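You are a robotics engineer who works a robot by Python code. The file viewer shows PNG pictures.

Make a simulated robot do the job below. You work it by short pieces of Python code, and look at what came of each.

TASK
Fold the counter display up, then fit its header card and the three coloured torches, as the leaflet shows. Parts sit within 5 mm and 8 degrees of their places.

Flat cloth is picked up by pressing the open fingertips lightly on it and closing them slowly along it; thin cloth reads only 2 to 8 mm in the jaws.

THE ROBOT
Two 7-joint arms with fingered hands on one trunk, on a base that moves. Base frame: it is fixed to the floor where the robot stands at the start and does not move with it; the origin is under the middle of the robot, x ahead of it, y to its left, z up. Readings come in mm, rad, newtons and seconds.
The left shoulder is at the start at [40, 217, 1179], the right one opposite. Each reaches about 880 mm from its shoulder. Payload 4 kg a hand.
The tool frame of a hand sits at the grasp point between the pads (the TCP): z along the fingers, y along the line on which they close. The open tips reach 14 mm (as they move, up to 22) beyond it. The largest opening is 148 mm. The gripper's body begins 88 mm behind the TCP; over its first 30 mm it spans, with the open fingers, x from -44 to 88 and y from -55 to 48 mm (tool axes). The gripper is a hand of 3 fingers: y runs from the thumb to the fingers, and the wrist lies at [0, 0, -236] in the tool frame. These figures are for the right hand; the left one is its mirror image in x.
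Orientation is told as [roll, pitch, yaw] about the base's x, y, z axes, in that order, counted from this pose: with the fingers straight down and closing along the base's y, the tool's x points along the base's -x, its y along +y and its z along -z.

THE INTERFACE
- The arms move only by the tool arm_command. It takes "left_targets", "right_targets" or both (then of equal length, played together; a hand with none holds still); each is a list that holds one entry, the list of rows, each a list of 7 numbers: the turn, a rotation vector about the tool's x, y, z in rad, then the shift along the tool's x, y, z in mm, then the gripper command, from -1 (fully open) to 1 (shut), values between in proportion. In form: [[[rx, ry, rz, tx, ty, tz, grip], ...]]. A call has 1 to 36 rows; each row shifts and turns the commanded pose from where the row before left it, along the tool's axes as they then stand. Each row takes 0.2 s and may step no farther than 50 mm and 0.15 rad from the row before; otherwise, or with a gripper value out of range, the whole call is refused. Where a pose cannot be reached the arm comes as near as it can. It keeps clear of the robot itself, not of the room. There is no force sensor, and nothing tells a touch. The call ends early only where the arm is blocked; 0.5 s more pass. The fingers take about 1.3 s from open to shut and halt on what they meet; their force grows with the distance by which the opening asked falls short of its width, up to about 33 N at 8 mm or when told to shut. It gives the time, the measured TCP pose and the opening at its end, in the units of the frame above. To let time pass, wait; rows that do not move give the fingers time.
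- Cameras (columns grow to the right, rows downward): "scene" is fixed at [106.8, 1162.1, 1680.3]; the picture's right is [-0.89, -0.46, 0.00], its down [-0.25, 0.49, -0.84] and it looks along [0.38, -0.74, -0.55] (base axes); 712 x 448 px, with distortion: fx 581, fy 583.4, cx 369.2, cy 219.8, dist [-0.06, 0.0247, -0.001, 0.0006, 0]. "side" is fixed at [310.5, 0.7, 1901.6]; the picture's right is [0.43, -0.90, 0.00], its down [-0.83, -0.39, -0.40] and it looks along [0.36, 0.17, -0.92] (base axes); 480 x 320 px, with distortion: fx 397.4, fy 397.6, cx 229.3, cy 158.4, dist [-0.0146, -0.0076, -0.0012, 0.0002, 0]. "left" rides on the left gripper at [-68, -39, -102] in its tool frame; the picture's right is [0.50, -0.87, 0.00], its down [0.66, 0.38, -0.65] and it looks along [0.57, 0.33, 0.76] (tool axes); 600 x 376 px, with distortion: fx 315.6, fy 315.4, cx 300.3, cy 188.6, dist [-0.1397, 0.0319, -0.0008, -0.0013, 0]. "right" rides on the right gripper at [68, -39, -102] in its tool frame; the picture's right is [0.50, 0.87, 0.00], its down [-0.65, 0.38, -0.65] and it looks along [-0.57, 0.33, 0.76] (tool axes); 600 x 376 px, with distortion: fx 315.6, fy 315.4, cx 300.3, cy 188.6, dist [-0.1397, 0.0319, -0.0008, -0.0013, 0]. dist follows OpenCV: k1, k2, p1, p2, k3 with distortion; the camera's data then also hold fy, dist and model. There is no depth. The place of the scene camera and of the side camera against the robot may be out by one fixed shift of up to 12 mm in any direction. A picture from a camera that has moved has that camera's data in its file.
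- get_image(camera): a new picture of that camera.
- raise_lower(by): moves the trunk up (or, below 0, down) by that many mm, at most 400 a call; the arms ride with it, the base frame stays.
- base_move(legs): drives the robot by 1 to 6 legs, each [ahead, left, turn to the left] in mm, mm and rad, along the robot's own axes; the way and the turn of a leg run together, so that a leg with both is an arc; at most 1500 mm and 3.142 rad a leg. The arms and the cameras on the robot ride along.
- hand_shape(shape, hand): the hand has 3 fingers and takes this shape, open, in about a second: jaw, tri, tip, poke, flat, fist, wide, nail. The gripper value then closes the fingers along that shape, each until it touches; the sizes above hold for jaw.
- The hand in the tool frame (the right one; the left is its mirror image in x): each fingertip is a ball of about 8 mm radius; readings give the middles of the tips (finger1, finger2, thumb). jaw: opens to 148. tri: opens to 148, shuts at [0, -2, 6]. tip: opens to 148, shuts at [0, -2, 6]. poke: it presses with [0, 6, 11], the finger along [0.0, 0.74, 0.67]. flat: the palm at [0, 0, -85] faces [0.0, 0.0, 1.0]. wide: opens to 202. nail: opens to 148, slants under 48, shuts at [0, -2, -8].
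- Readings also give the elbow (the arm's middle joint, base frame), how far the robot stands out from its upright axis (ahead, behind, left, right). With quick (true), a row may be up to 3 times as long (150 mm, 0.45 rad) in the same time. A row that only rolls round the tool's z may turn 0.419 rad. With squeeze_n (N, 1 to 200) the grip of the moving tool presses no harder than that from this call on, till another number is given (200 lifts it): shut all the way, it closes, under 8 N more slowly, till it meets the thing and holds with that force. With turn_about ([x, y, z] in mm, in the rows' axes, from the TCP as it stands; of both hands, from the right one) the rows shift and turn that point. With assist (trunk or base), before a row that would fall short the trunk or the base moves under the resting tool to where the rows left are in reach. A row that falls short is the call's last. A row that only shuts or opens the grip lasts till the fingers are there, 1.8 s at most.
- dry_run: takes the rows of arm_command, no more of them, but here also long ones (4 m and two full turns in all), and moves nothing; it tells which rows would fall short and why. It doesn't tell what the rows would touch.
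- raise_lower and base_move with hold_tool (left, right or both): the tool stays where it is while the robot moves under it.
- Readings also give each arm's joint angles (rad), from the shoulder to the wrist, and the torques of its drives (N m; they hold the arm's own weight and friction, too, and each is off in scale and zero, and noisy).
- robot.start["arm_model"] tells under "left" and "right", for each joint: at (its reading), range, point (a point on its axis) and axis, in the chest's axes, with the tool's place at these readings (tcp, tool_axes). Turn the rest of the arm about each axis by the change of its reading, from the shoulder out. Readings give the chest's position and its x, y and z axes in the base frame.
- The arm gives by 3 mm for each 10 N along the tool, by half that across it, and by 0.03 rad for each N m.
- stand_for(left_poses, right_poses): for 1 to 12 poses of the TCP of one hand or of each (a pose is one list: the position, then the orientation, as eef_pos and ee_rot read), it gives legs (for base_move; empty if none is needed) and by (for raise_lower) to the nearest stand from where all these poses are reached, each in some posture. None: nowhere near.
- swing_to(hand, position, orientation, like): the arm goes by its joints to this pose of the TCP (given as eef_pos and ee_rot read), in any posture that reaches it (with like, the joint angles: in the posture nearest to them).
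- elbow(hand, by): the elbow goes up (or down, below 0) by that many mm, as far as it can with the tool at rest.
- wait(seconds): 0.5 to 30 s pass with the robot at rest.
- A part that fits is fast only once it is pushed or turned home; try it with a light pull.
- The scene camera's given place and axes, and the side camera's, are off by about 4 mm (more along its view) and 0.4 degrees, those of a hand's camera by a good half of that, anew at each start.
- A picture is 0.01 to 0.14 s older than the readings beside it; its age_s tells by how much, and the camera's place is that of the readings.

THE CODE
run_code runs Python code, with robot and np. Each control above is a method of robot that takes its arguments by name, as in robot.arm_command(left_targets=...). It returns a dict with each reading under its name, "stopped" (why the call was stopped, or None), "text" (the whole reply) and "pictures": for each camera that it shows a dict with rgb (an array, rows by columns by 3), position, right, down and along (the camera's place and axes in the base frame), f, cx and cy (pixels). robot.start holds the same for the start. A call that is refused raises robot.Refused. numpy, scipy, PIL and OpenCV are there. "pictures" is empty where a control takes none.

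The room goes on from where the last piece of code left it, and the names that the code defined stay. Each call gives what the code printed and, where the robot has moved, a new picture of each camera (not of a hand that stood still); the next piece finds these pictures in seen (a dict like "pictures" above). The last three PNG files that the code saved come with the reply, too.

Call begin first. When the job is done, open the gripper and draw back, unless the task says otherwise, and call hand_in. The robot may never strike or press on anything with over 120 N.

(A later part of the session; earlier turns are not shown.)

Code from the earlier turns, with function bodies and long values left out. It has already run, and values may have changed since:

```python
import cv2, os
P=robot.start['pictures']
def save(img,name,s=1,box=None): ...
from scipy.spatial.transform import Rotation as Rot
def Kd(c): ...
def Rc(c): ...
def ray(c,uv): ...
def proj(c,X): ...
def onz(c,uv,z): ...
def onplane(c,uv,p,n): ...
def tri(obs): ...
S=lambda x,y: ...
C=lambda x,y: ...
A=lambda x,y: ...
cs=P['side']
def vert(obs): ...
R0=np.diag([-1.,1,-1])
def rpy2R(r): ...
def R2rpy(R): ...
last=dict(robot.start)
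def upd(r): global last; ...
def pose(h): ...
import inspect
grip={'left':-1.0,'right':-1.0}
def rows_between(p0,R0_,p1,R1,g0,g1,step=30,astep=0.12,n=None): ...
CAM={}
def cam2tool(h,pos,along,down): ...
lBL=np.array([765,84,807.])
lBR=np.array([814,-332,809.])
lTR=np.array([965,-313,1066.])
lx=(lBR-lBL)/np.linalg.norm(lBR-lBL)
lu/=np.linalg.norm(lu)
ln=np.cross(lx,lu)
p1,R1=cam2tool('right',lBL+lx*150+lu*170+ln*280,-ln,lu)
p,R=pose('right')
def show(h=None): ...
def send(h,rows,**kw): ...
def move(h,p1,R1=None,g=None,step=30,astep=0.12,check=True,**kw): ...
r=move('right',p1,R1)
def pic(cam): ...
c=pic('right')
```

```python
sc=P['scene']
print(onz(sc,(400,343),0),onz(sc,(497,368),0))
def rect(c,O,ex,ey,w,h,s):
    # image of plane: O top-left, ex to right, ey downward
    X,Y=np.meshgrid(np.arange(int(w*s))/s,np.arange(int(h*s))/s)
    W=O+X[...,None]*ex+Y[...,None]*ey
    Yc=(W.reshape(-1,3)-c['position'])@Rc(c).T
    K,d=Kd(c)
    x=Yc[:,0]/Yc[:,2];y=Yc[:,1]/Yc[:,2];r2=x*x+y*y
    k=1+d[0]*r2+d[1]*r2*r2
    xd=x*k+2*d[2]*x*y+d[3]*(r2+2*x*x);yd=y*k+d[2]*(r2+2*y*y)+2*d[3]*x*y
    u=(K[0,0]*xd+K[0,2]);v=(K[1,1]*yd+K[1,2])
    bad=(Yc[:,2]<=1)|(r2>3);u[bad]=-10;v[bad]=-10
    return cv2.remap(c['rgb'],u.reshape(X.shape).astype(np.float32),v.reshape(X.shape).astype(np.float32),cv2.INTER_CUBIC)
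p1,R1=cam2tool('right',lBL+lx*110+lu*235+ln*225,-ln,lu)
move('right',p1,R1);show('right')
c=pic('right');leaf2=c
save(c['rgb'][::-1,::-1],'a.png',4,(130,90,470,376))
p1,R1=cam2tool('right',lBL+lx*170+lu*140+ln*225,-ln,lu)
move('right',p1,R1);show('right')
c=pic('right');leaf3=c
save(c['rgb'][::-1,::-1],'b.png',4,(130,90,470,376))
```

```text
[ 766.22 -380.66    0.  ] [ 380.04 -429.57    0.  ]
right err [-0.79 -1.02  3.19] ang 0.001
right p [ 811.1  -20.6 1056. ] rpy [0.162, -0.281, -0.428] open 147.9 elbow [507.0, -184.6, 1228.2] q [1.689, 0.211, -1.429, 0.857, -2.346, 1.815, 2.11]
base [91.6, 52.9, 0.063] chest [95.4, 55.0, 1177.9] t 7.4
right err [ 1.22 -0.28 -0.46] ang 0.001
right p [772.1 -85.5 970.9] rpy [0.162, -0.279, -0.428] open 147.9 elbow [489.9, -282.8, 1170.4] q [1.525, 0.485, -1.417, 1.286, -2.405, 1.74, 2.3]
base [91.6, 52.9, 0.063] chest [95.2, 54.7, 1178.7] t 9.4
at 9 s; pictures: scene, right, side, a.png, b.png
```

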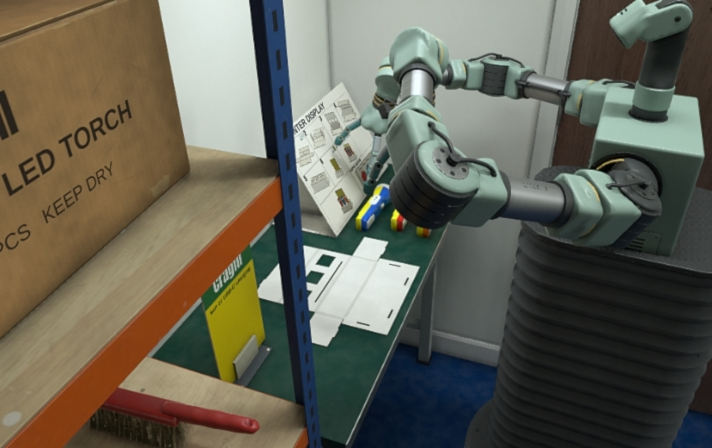

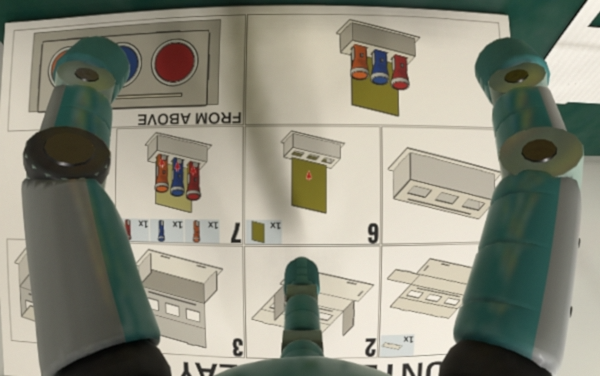

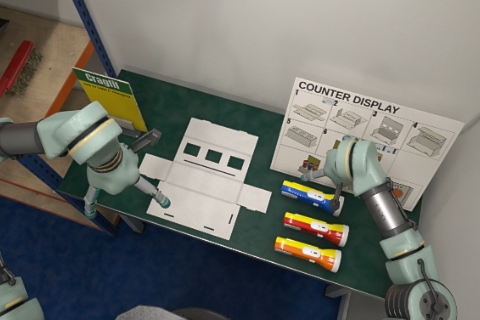

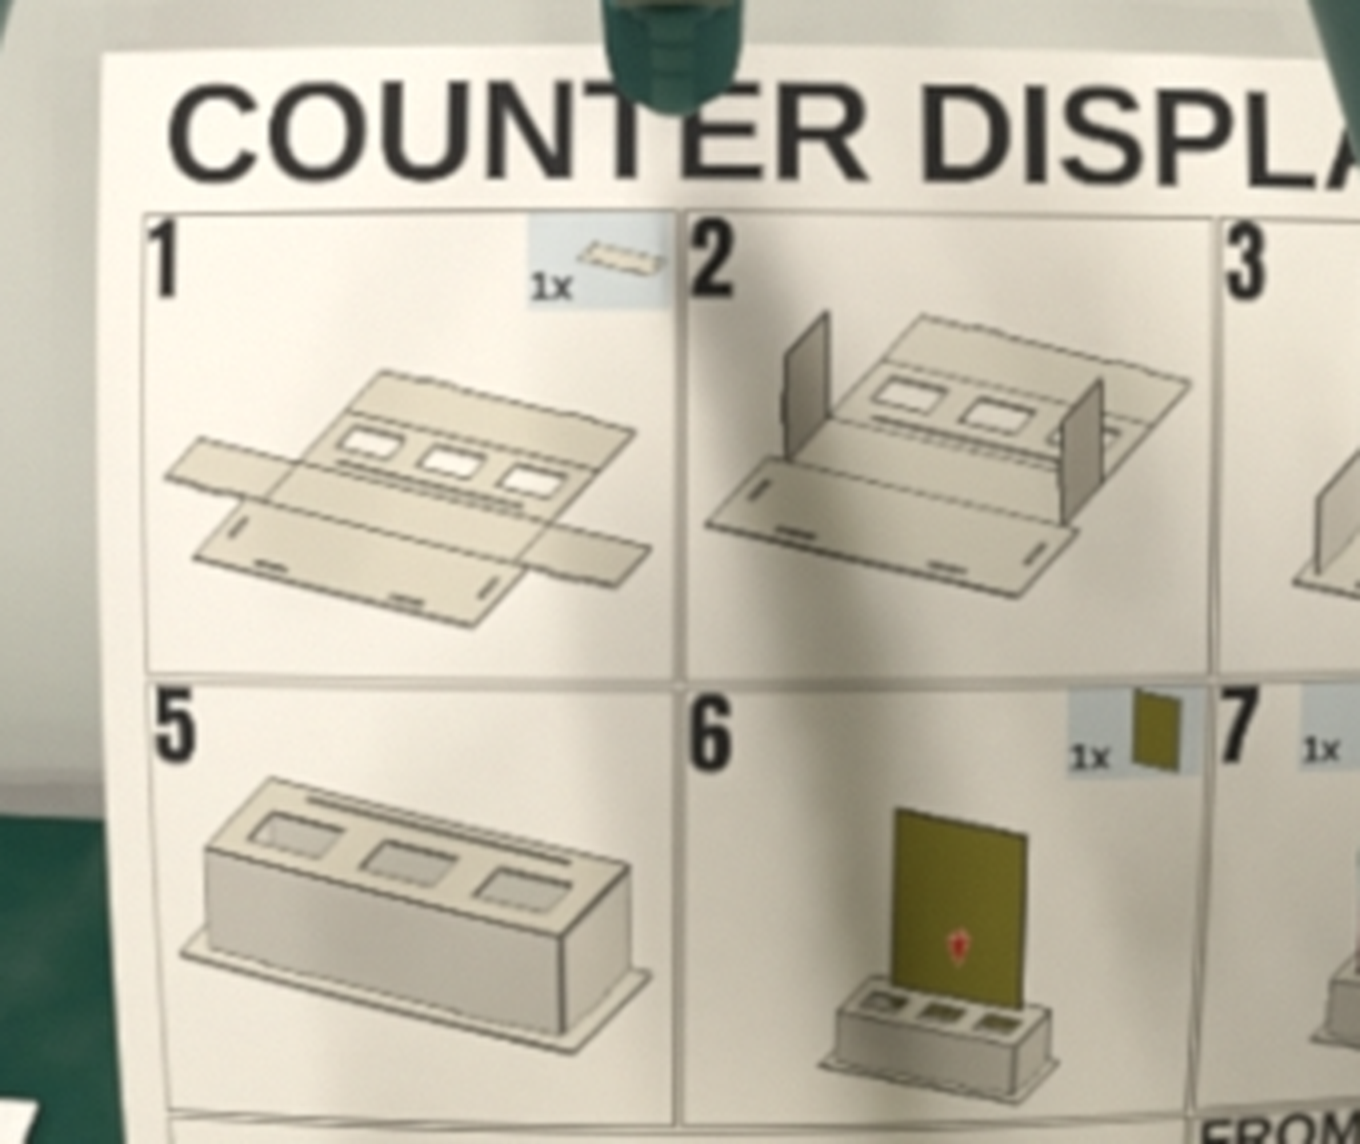

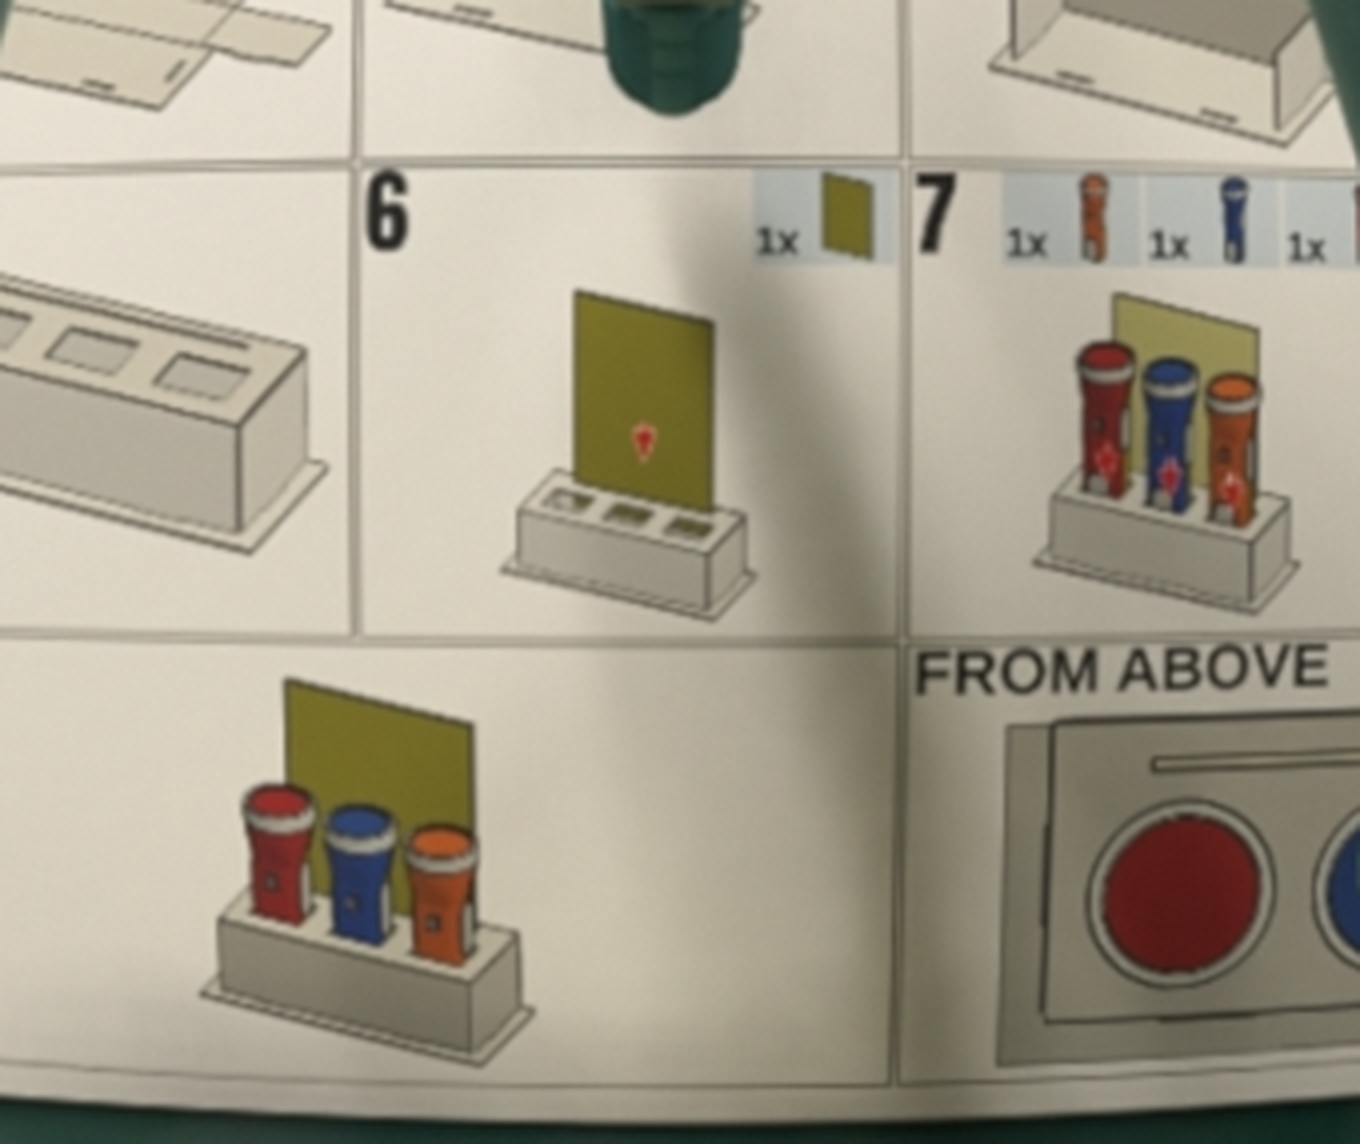

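```python
tgt=lBL+lx*310+lu*215
cp=lBL+lx*215+lu*235+ln*235
p1,R1=cam2tool('right',cp,tgt-cp,lu)
print(p1,R2rpy(R1))
for t in last['right_fingertips']: print((p1+R1@np.array(t)-lBL)@ln)
move('right',p1,R1);show('right')
c=pic('right');leaf4=c
save(rect(c,lBL+lx*200+lu*290,lx,-lu,220,200,6),'a.png')
```

```text
[ 807.48 -174.44 1055.03] [-0.04 -0.34 -0.71]
112.34691943335679
57.52150002798749
165.07779991897857
right err [-2.48 -0.86 -3.43] ang 0.006
right p [ 805.  -175.3 1051.6] rpy [-0.041, -0.341, -0.708] open 147.9 elbow [497.8, -239.9, 1238.0] q [1.749, 0.361, -1.614, 0.855, -2.452, 1.984, 2.162]
base [91.6, 52.9, 0.063] chest [95.3, 54.8, 1178.7] t 11.6
at 12 s; pictures: scene, right, side, a.png
```

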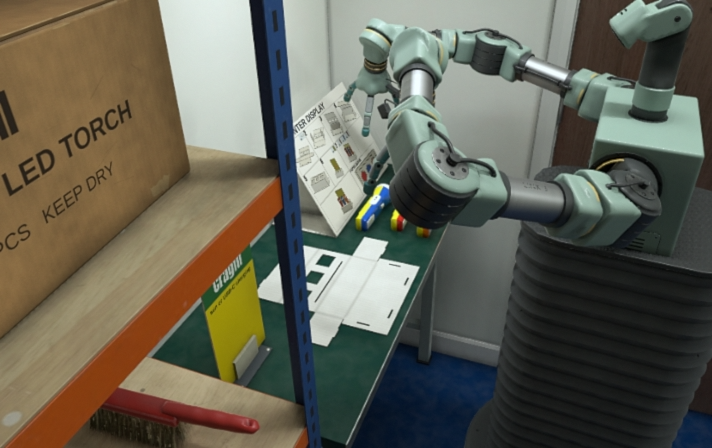

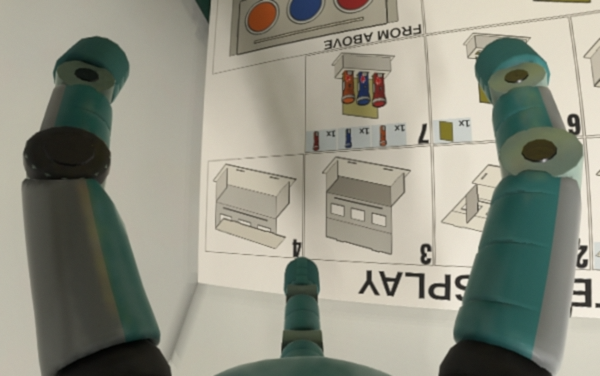

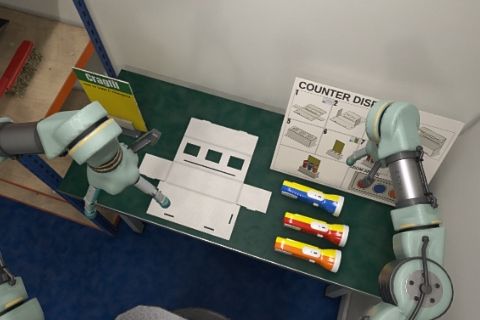

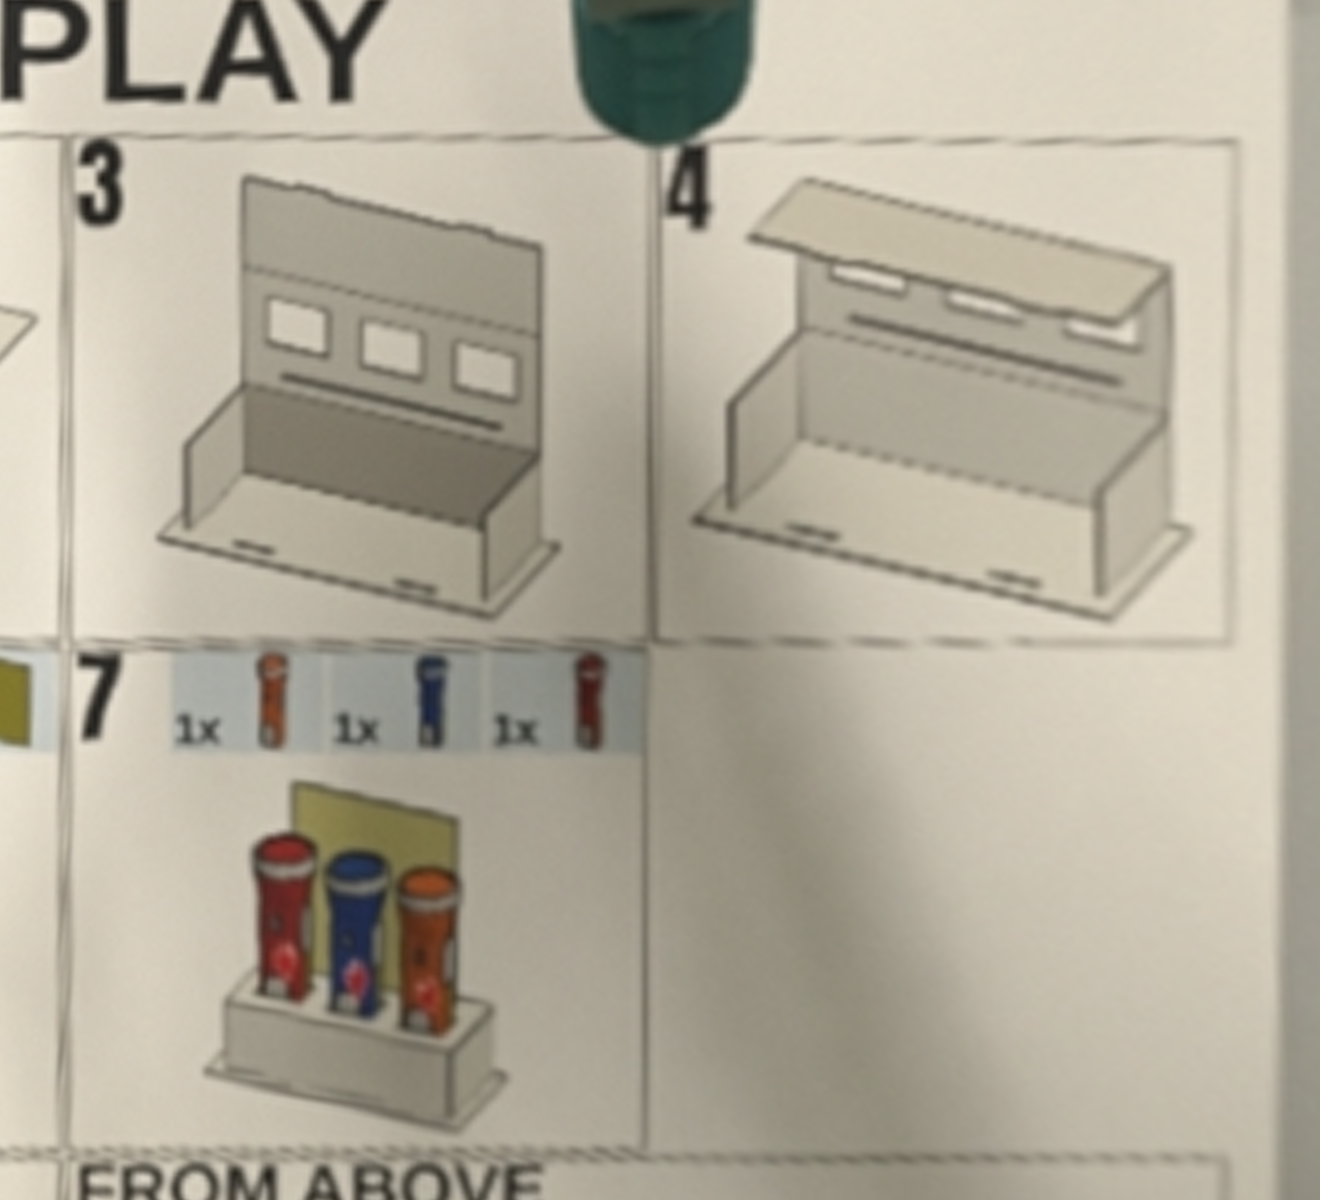

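```python
TH=np.radians(7.3)
U=np.array([np.cos(TH),np.sin(TH),0]);V=np.array([-np.sin(TH),np.cos(TH),0]);Z=np.array([0,0,1.])
p,R=pose('right')
move('right',p+np.array([-100,60,30]))
views=[]
def look(h,tgt,cp,down,**kw):
    tgt=np.array(tgt,float);cp=np.array(cp,float)
    p1,R1=cam2tool(h,cp,tgt-cp,down)
    print('tool',p1,R2rpy(R1),'tips z',[round(float((p1+R1@np.array(t))[2])) for t in last[h+'_fingertips']])
    r=move(h,p1,R1,**kw)
    if r is None: return None
    c=pic(h);views.append(c);return c
c=look('right',[660,130,805],[560,40,1060],[0.8,0.5,0])
show()
save(c['rgb'][::-1,::-1],'a.png',2.5)
```

```text
right err [-2.1 -0.8  1.4] ang 0.001
tool [599.77  78.09 942.44] [-0.04  0.25  0.04] tips z [953, 918, 940]
right err [ 0.83  5.21 -1.84] ang 0.005
left p [ 469.5  300.1 1148.2] rpy [-0.003, 0.002, 0.065] open 147.9 elbow [341.3, 537.1, 1300.3] q [2.028, 0.824, -1.461, 1.995, -1.941, 2.313, -1.166]
right p [600.6  83.3 940.6] rpy [-0.036, 0.252, 0.045] open 147.9 elbow [509.7, -147.2, 1171.9] q [1.557, 0.112, -1.567, 1.183, -2.108, 2.119, 1.941]
base [91.6, 52.9, 0.063] chest [93.9, 55.1, 1179.6] t 16.2
at 16 s; pictures: scene, right, side, a.png
```

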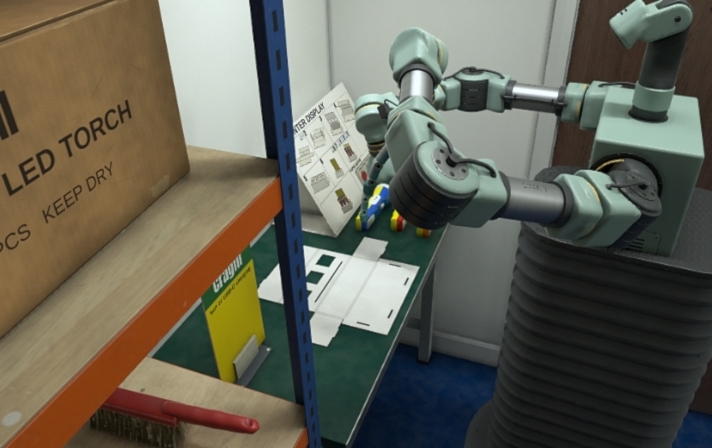

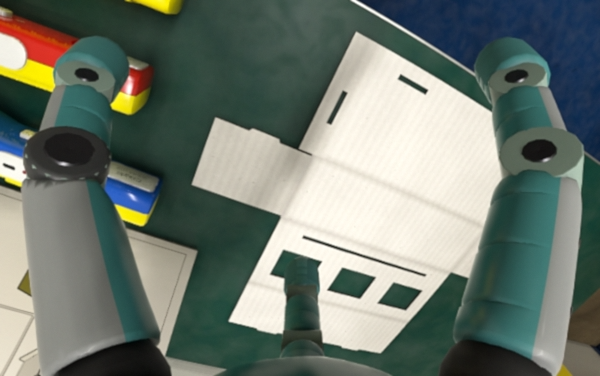

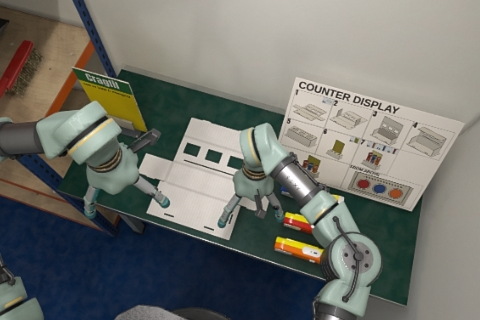

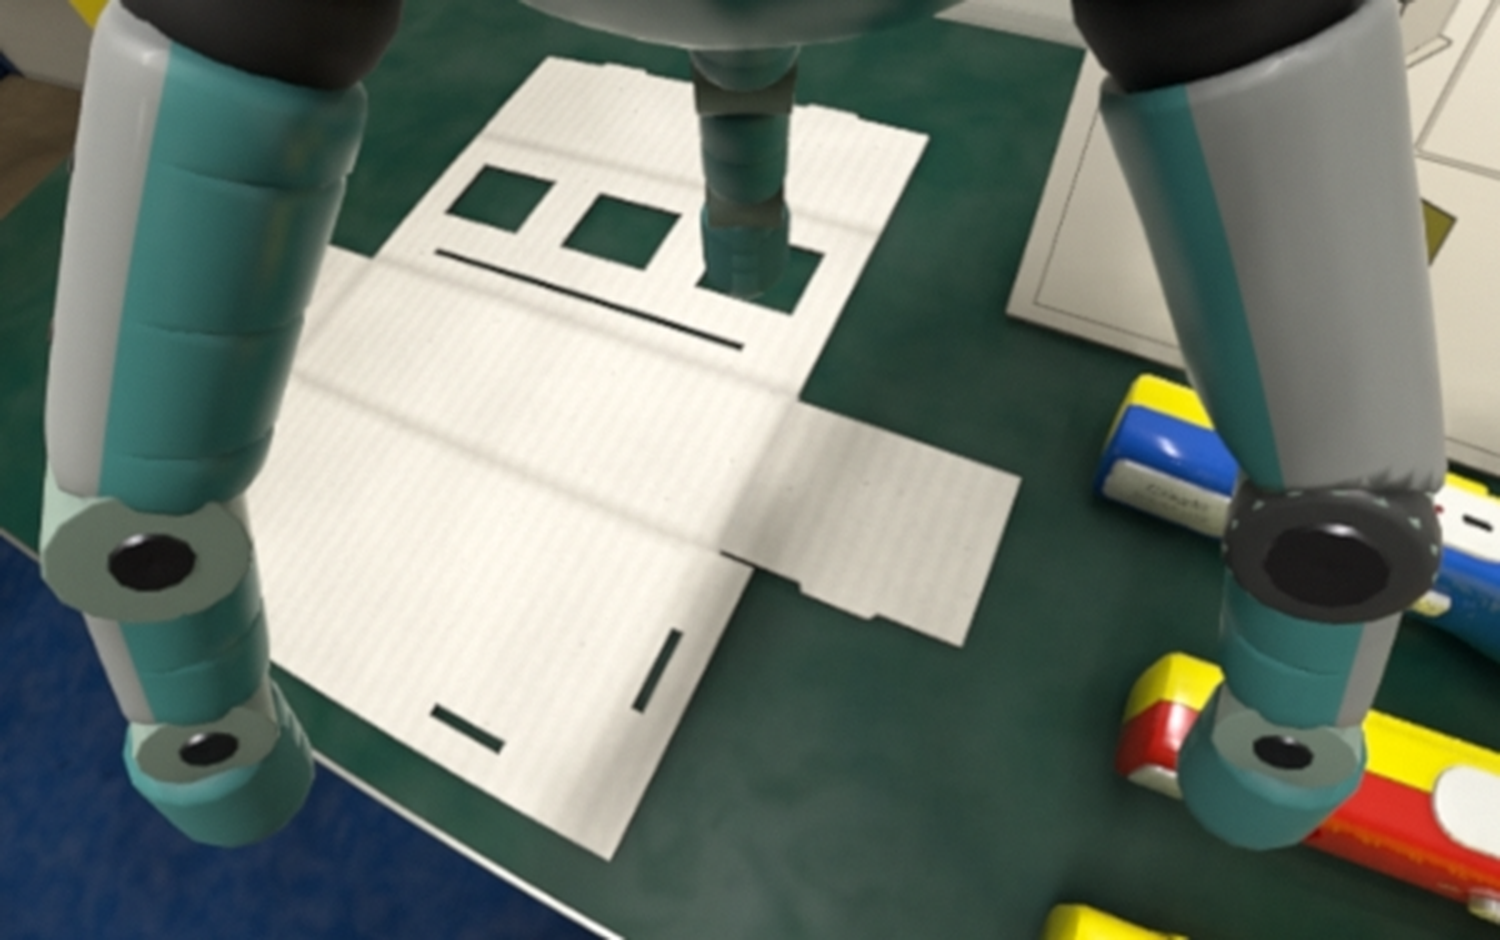

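```python
r=send('right',[[0,0,0,0,0,0,-1]]*2);show('right')
c=look('right',[680,170,805],[560,-70,960],[0,0,1])
show('right')
save(c['rgb'][::-1,::-1],'a.png',2.5)
```

```text
right p [600.7  83.2 940.7] rpy [-0.036, 0.253, 0.044] open 147.9 elbow [509.7, -147.2, 1171.9] q [1.557, 0.112, -1.567, 1.182, -2.107, 2.119, 1.941]
base [91.6, 52.9, 0.063] chest [93.9, 55.1, 1179.6] t 16.6
tool [608.36  27.78 889.62] [ 0.17 -0.29  0.56] tips z [870, 911, 871]
right err [ 3.24 -3.48  0.18] ang 0.003
right p [611.6  24.3 889.8] rpy [0.173, -0.287, 0.561] open 147.9 elbow [470.5, -304.5, 1098.8] q [1.312, 0.548, -1.407, 1.817, -2.314, 1.576, 1.831]
base [91.6, 52.9, 0.063] chest [94.4, 54.5, 1178.4] t 18.6
at 19 s; pictures: scene, right, side, a.png
```

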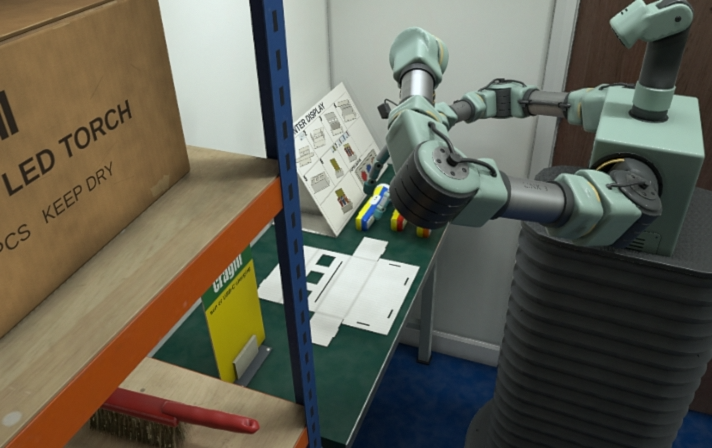

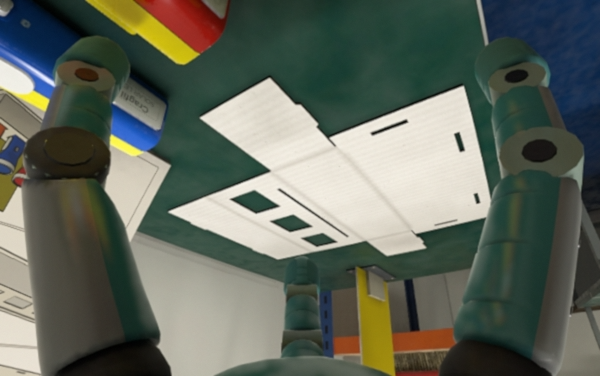

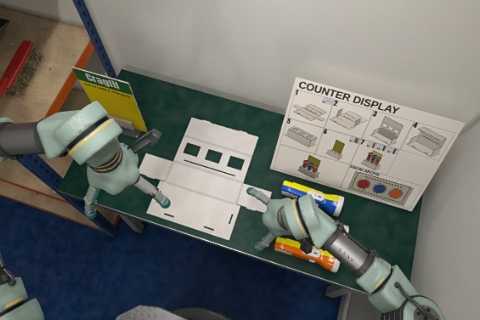

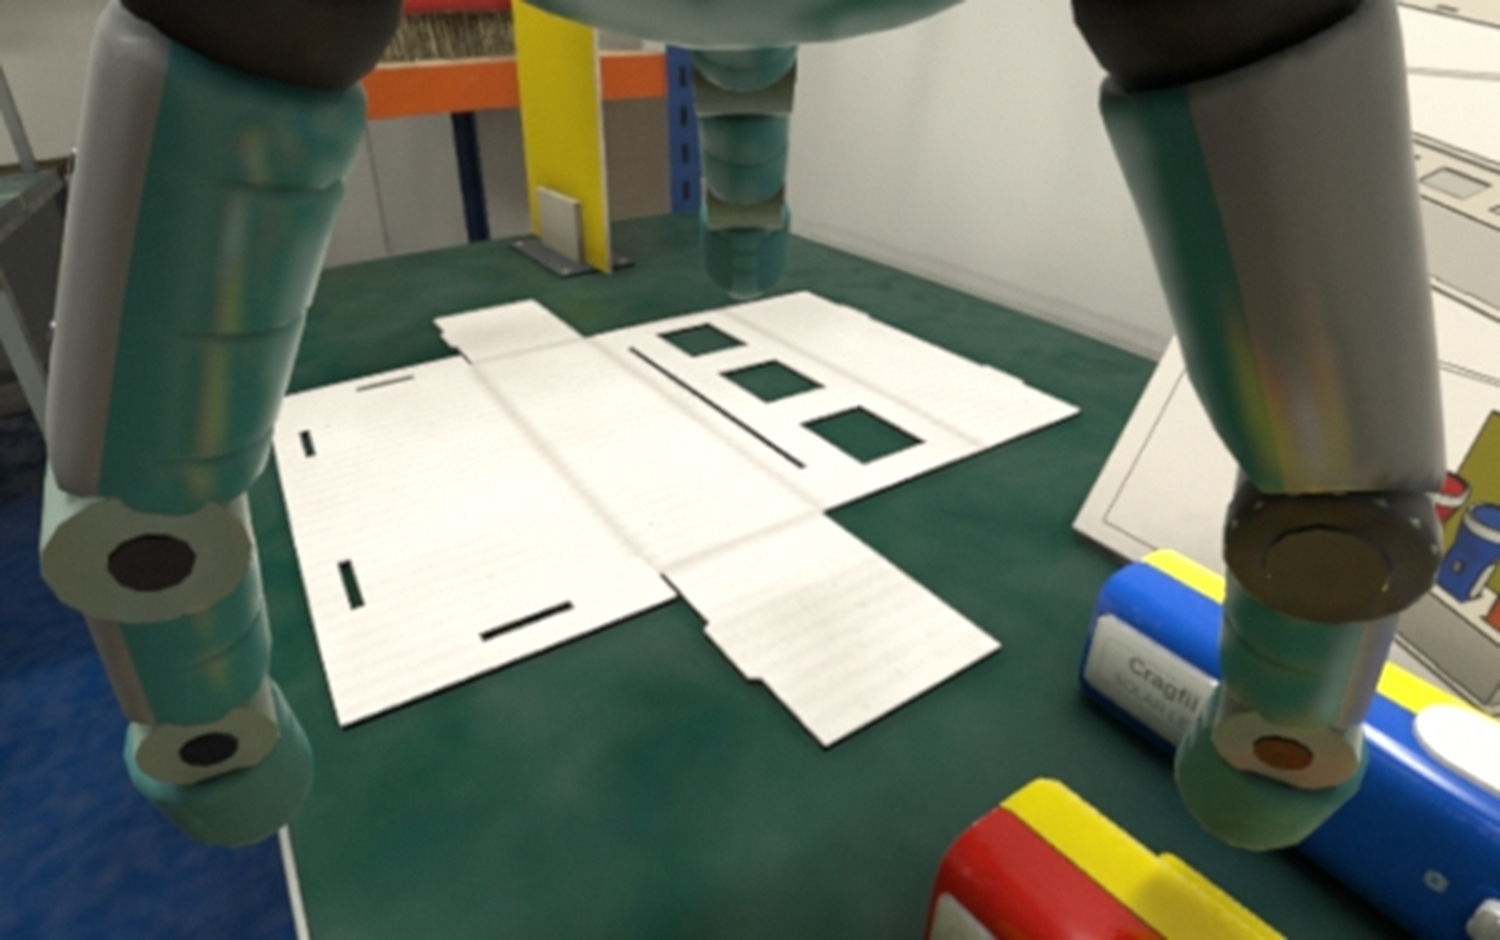

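```python
p,R=pose('right')
move('right',p+np.array([0,0,80]))
F=lambda x,y,s=2.5:(599-(x/s-0.5+0.5/s),375-(y/s-0.5+0.5/s))
v0,v1=views[0],views[1]
pp={'baseFR':((609,861),(341,726)),'baseBR':((752,569),(677,594)),'rfNO':((962,647),(826,746)),'rfFO':((1021,478),(1000,645)),'backTR':((800,401),(824,511)),'frontR':((929,135),(1080,409)),'frontL':((547,57),(806,291)),'backTL':((372,259),(584,337)),
'slotL':((436,251),(631,349)),'slotR':((743,348),(803,466)),'h2NR':((645,269),(769,402)),'h2FL':((602,194),(775,360))}
for k,(a,b) in pp.items(): print(k,tri([(v0,F(*a)),(v1,F(*b))]))
```

```text
right err [-0.5 -0.2  2.9] ang 0.004
baseFR (array([526.4 , 101.28, 800.1 ]), [1.2, 1.2])
baseBR (array([629.89, 113.52, 800.55]), [1.2, 1.2])
rfNO (array([640.73,  39.65, 801.  ]), [0.8, 0.8])
rfFO (array([706.17,  47.83, 800.99]), [0.6, 0.6])
backTR (array([696.47, 133.29, 800.93]), [1.2, 1.2])
frontR (array([855.31, 155.34, 799.61]), [0.5, 0.5])
frontL (array([832.19, 379.31, 796.01]), [1.7, 1.7])
backTL (array([670.07, 356.86, 798.36]), [1.3, 1.3])
slotL (array([689.79, 331.01, 796.18]), [1.4, 1.4])
slotR (array([706.95, 166.21, 800.53]), [0.9, 0.9])
h2NR (array([723.68, 227.85, 799.41]), [1.2, 1.2])
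h2FL (array([753.56, 276.5 , 797.67]), [0.8, 0.8])
at 20 s; pictures: scene, right, side
```

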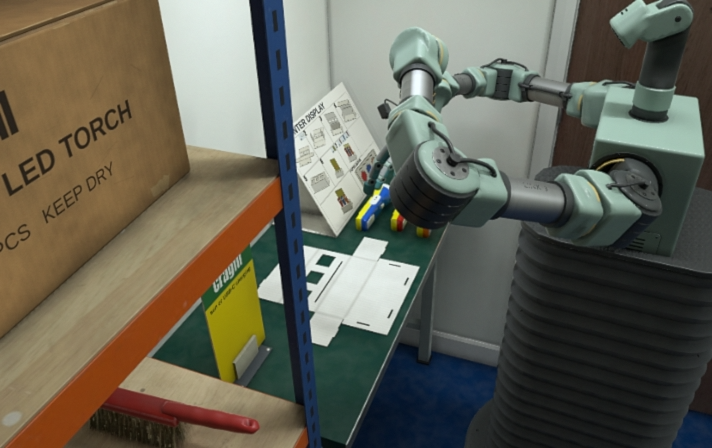

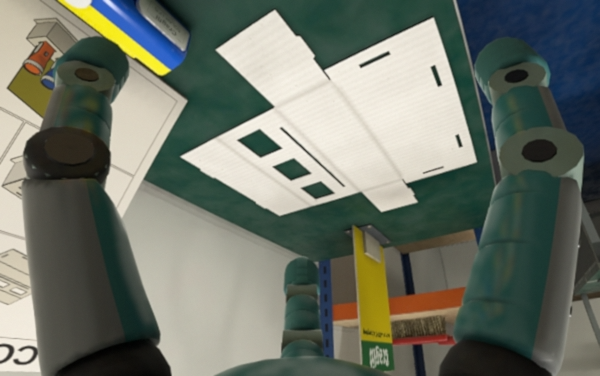

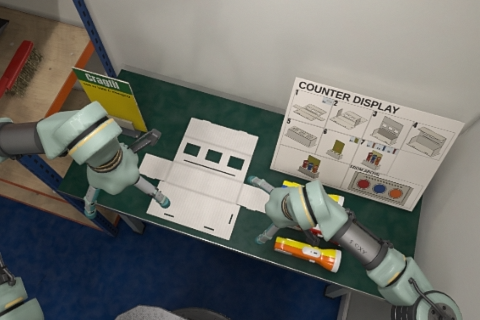

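```python
def Ry(yaw,pitch=0,roll=0): return rpy2R([roll,pitch,yaw])
p,R=pose('left')
move('left',p,Ry(1.4));move('left',p,Ry(2.6));show('left')
move('right',[600,60,1000],Ry(0.13))
r=upd(robot.hand_shape(shape='nail',hand='right'));print(r['text'])
for g in [-0.5,0,0.2,0.35,0.5,0.7,0.85,1.0]:
    send('right',[[0,0,0,0,0,0,g]]*2);print(g,last['right_opening'],last['right_fingertips'],last['right_eef_pos'])
send('right',[[0,0,0,0,0,0,0.5]]*2)
```

```text
left err [-0.1  1.   0. ] ang 0.002
left err [-2.5 -1.   1. ] ang 0.003
left p [ 467.1  298.3 1148.7] rpy [0.001, 0.0, 2.603] open 147.9 elbow [356.7, 529.3, 1273.3] q [1.895, 0.799, -1.267, 1.997, -2.129, 2.534, 1.274]
base [91.6, 52.9, 0.063] chest [94.1, 54.5, 1176.4] t 26.0
right err [-1.1  1.2  0. ] ang 0.007
time: 28.5
left_eef_pos: [467.8, 298.2, 1148.4]
left_ee_rot: [0.001, 0.0, 2.603]
left_opening: 147.9
left_shape: jaw
left_fingertips: [[-70.5, 41.3, 5.5], [71.3, 41.1, 6.1], [0.4, -82.0, 5.8]]
left_joint angles: [1.897, 0.799, -1.267, 1.995, -2.129, 2.536, 1.274]
left_joint torques: [13.47, -1.53, 5.51, -1.97, 0.04, 0.02, -0.02]
left_elbow: [356.7, 529.3, 1273.3]
right_eef_pos: [599.0, 61.2, 999.8]
right_ee_rot: [-0.003, -0.003, 0.135]
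right_opening: 147.9
right_shape: nail
right_fingertips: [[71.5, 40.9, 5.9], [-71.0, 40.9, 5.9], [-0.9, -81.9, 5.6]]
right_joint angles: [1.642, 0.264, -1.482, 1.553, -2.208, 2.068, 2.096]
right_joint torques: [19.2, 0.33, 5.89, -0.82, 0.15, -0.06, 0.07]
right_elbow: [503.6, -203.3, 1203.7]
trunk travel left (down, up): [-350.0, 156.0]
robot x, y, heading: [91.6, 52.9, 0.063]
stands out: [589.0, 276.0, 531.0, 345.0]
chest position: [94.5, 55.4, 1176.7]
chest axes: [[0.998, 0.063, -0.0047], [-0.063, 0.998, -0.001], [0.0046, 0.0013, 1.0]]
-0.5 106.8 [[54.3, 31.2, 6.1], [-54.5, 30.9, 6.3], [0.3, -63.7, 5.7]] [599.4, 61.1, 999.0]
0 73.4 [[38.4, 22.0, 6.5], [-38.8, 22.0, 5.8], [0.1, -45.6, 6.2]] [599.4, 61.0, 999.0]
0.2 57.1 [[31.0, 18.3, -1.8], [-31.4, 17.8, -1.9], [-0.9, -37.4, -1.3]] [599.4, 61.0, 998.9]
0.35 47.9 [[27.7, 15.5, -8.4], [-26.7, 16.6, -7.9], [-0.3, -32.0, -8.2]] [599.4, 61.0, 999.0]
0.5 38.2 [[22.7, 12.6, -8.8], [-23.1, 13.1, -9.3], [-0.1, -26.1, -8.2]] [599.4, 61.0, 999.0]
0.7 21.1 [[16.3, 8.5, -7.9], [-16.1, 8.8, -8.3], [-0.2, -18.8, -8.5]] [599.4, 61.0, 999.0]
0.85 10.1 [[11.2, 6.2, -8.5], [-10.8, 5.7, -8.6], [-0.2, -13.5, -8.1]] [599.4, 61.0, 999.0]
1.0 0.2 [[5.5, 2.6, -8.7], [-5.0, 3.3, -9.3], [-0.7, -5.2, -9.5]] [599.4, 61.0, 999.0]
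at 40 s; pictures: scene, right, left, side
```

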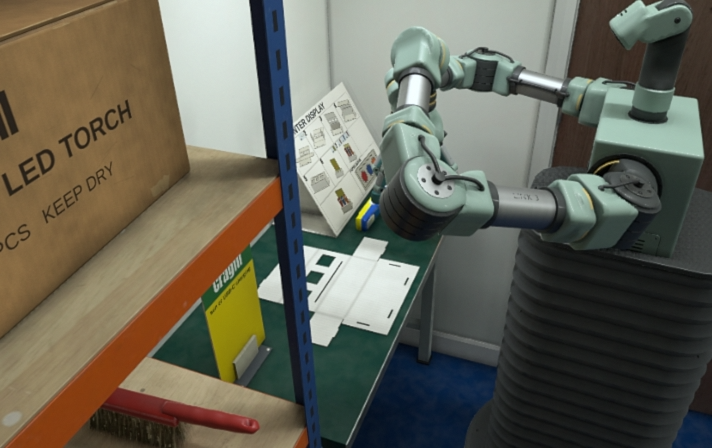

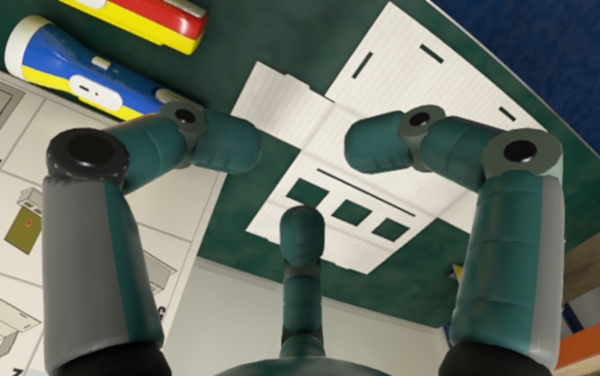

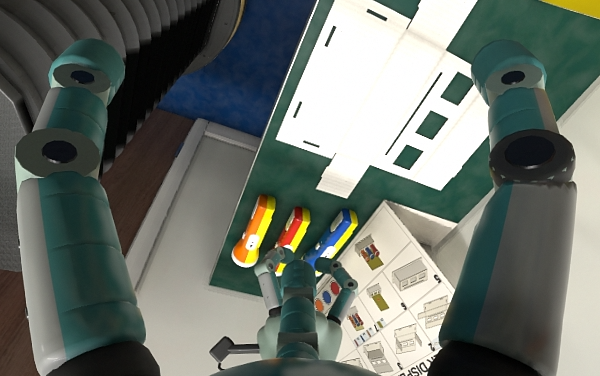

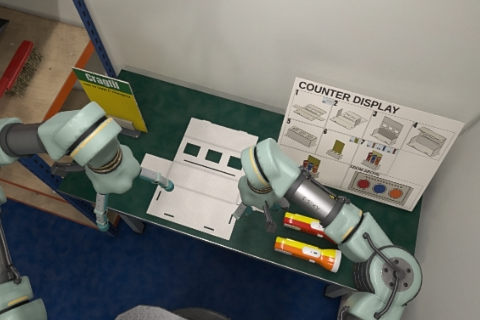

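```python
pr,Rr=pose('right')
tgt=pr+np.array([0,0,-15]);cp=pr+np.array([-90,225,50])
p1,R1=cam2tool('left',cp,tgt-cp,[0,0,1])
print(p1,R2rpy(R1),[p1+R1@np.array(t) for t in last['left_fingertips']])
move('left',p1,R1);show()
c=pic('left');save(c['rgb'][::-1,::-1],'a.png',6,(200,90,400,250))
c=pic('right');save(c['rgb'],'b.png',5,(150,80,450,290))
```

```text
[ 554.51  172.72 1009.92] [0.33 0.51 2.56] [array([477.31, 174.64, 982.67]), array([ 580.97,  106.36, 1051.22]), array([609.47, 227.19, 982.17])]
left err [-1.51 -0.62 -0.22] ang 0.009
left p [ 553.   172.1 1009.7] rpy [0.332, 0.511, 2.552] open 147.9 elbow [375.2, 508.8, 1076.6] q [1.152, 0.705, -0.878, 2.08, -2.21, 1.778, 1.517]
right p [599.7  60.9 998.8] rpy [-0.004, -0.001, 0.124] open 36.4 elbow [503.6, -203.3, 1203.7] q [1.642, 0.264, -1.482, 1.553, -2.21, 2.07, 2.105]
base [91.6, 52.9, 0.063] chest [95.0, 55.3, 1176.7] t 42.1
at 42 s; pictures: scene, left, side, a.png, b.png
```

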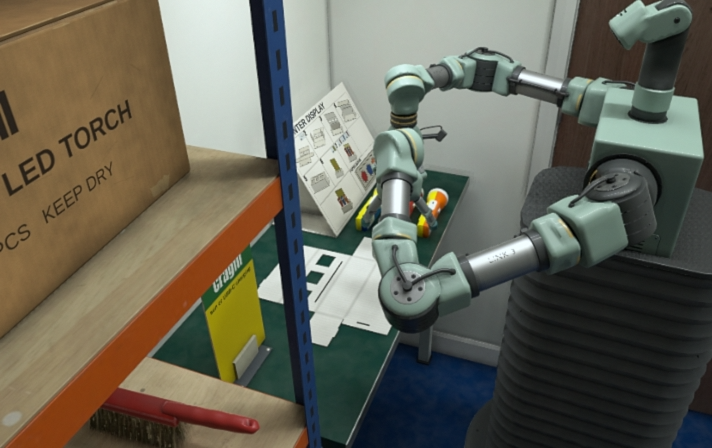

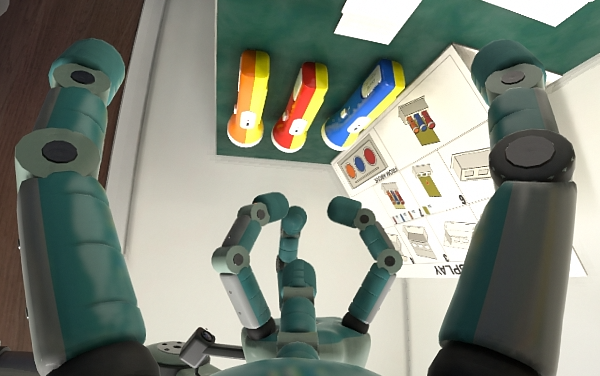

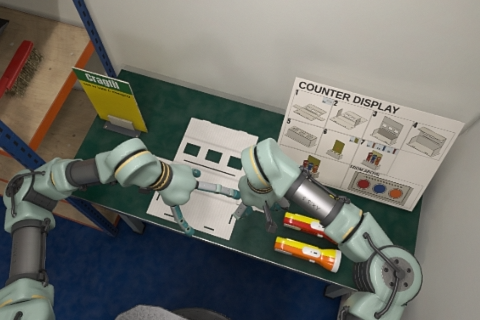

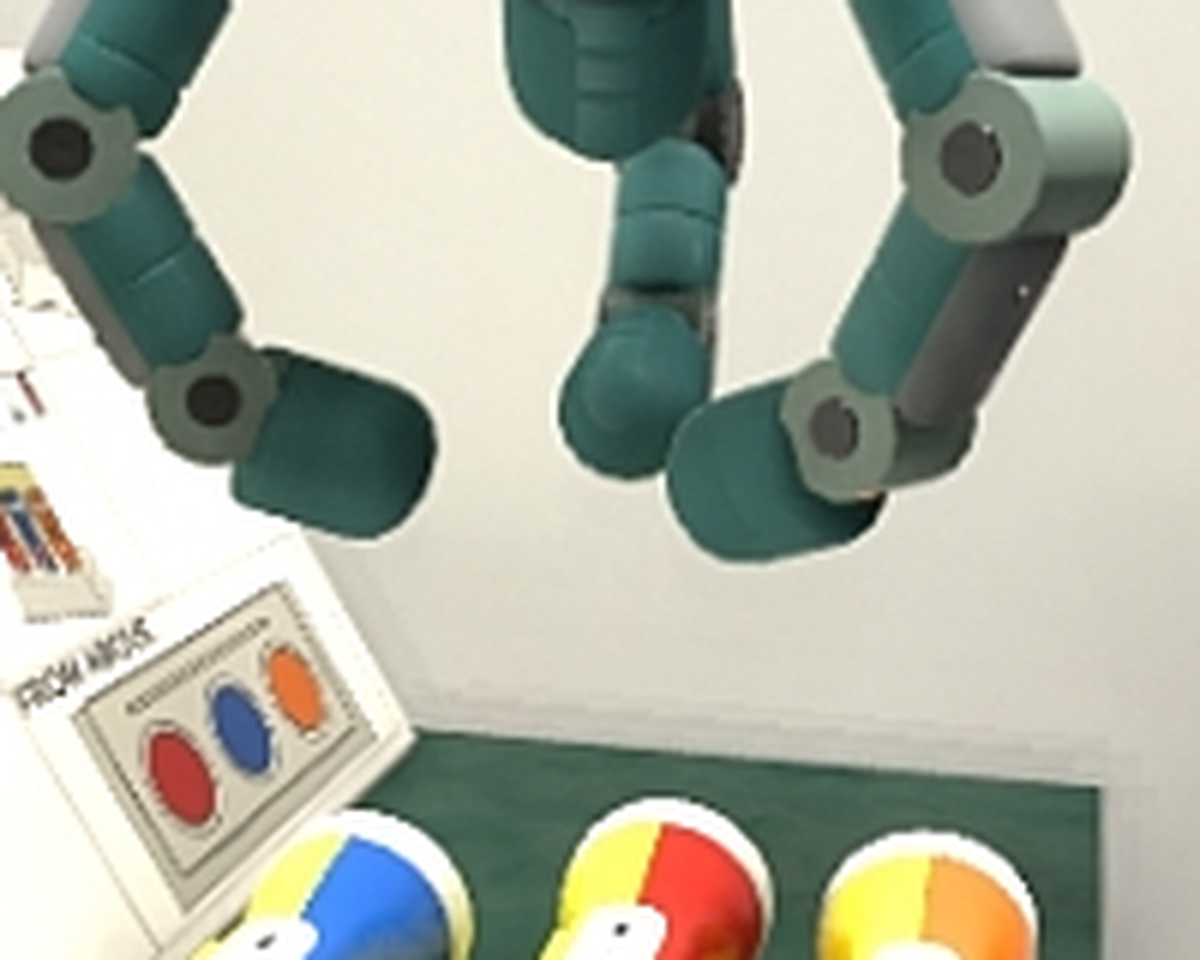

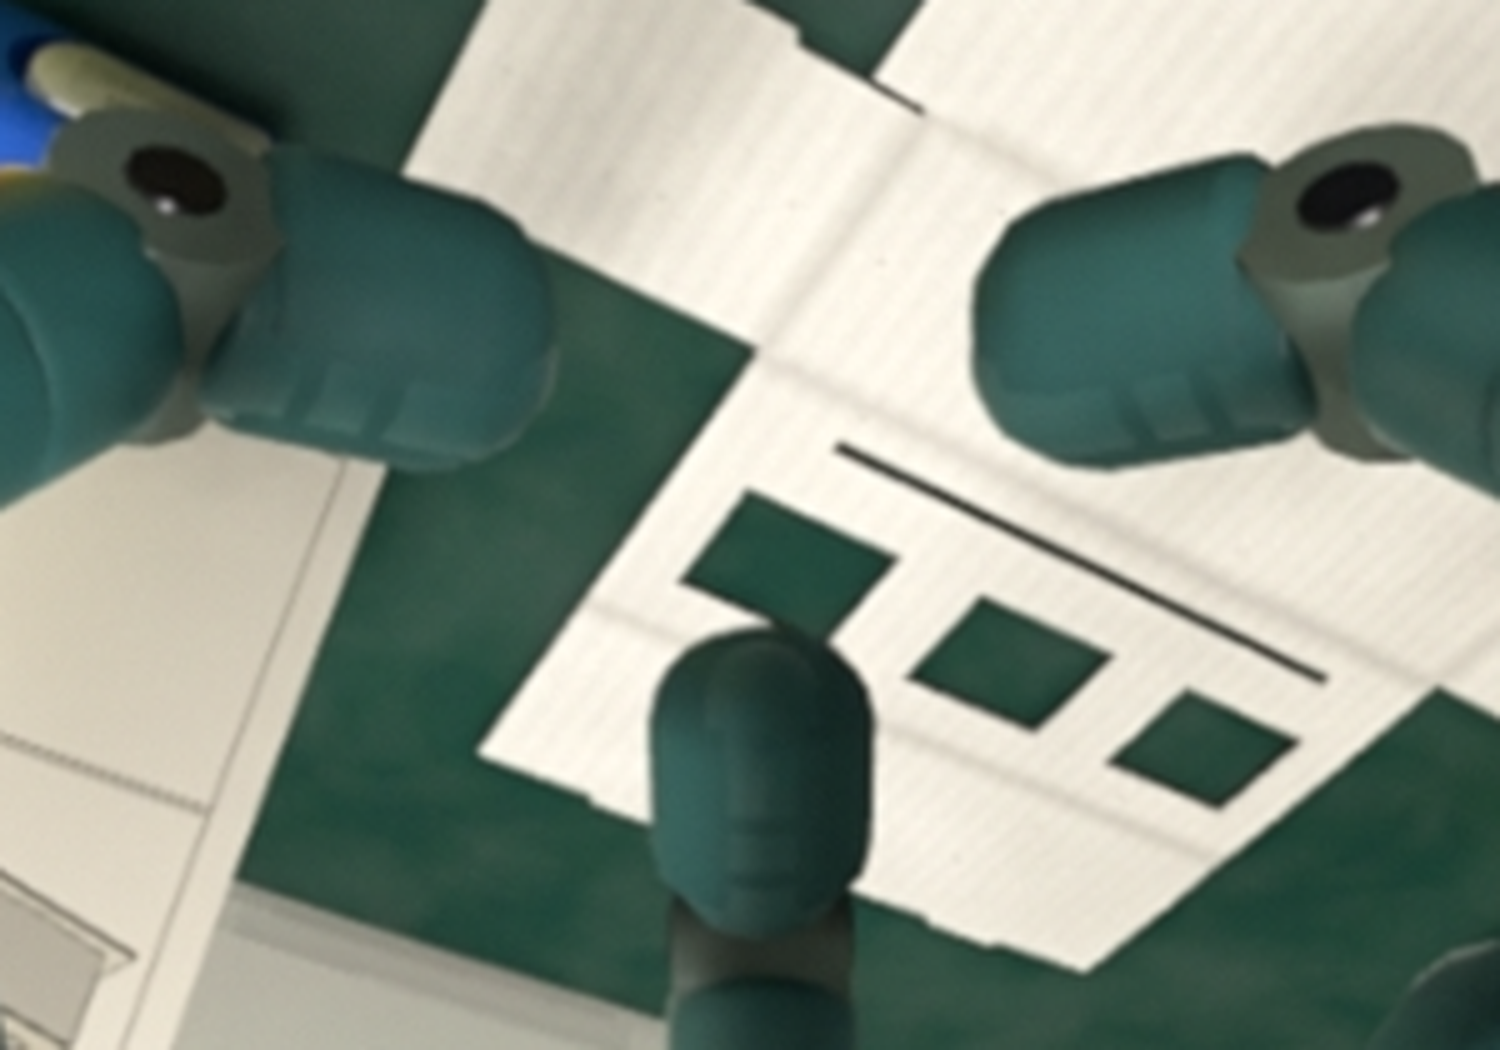

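```python
send('right',[[0,0,0,0,0,0,-1]]);upd(robot.hand_shape(shape='jaw',hand='right'))
move('right',[560,-110,1050],Ry(0.13))
lv=[]
for tgt,cp,dn in [([660,240,801],[600,370,1080],[0.5,-0.8,0]),([600,300,801],[520,400,1030],[0.7,-0.7,0]),([740,270,801],[640,330,1060],[0.8,-0.5,0]),([640,200,801],[500,290,1010],[0,0,1])]:
    c=look('left',tgt,cp,dn);show('left')
    if c is not None: lv.append(c)
def mosaic(cs,name,flip=True,cols=2,s=1.3):
    ims=[(c['rgb'][::-1,::-1] if flip else c['rgb']) if isinstance(c,dict) else c for c in cs]
    while len(ims)%cols: ims.append(np.zeros_like(ims[0]))
    save(np.vstack([np.hstack(ims[i:i+cols]) for i in range(0,len(ims),cols)]),name,s)
mosaic(lv,'a.png')
```

```text
right err [ 1.  -0.8  2.1] ang 0.007
tool [621.25 321.44 963.44] [-0.06 -0.24  2.65] tips z [972, 938, 963]
left err [1.35 1.76 0.46] ang 0.006
left p [622.6 323.2 963.9] rpy [-0.062, -0.247, 2.654] open 147.9 elbow [438.3, 448.7, 1196.0] q [1.634, 0.527, -1.62, 1.337, -2.347, 2.286, 0.991]
base [91.6, 52.9, 0.063] chest [96.5, 53.1, 1176.9] t 49.2
tool [554.92 354.8  915.4 ] [-0.05 -0.21  2.88] tips z [923, 893, 913]
left err [-0.92  0.1   0.8 ] ang 0.009
left p [554.  354.9 916.2] rpy [-0.044, -0.2, 2.877] open 147.9 elbow [383.0, 516.6, 1147.4] q [1.456, 0.759, -1.482, 1.67, -2.375, 2.225, 1.363]
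base [91.6, 52.9, 0.063] chest [94.6, 55.2, 1177.4] t 50.2
tool [680.18 305.82 940.85] [-0.15 -0.25  3.13] tips z [947, 912, 947]
left err [ 4.82 -0.22 -2.45] ang 0.008
left p [685.  305.6 938.4] rpy [-0.157, -0.251, 3.128] open 147.9 elbow [473.9, 358.9, 1178.9] q [1.583, 0.26, -1.653, 0.766, -2.377, 2.281, 1.145]
base [91.6, 52.8, 0.063] chest [96.2, 53.1, 1175.2] t 51.8
tool [562.86 249.37 906.11] [-0.02 -0.03  3.09] tips z [902, 897, 902]
left err [-4.66  0.13  2.29] ang 0.005
left p [558.2 249.5 908.4] rpy [-0.016, -0.029, 3.094] open 147.9 elbow [409.6, 478.0, 1107.0] q [1.311, 0.613, -1.3, 1.824, -2.512, 2.199, 1.855]
base [91.6, 52.9, 0.063] chest [94.5, 53.6, 1179.0] t 53.7
at 54 s; pictures: scene, right, left, side, a.png
```

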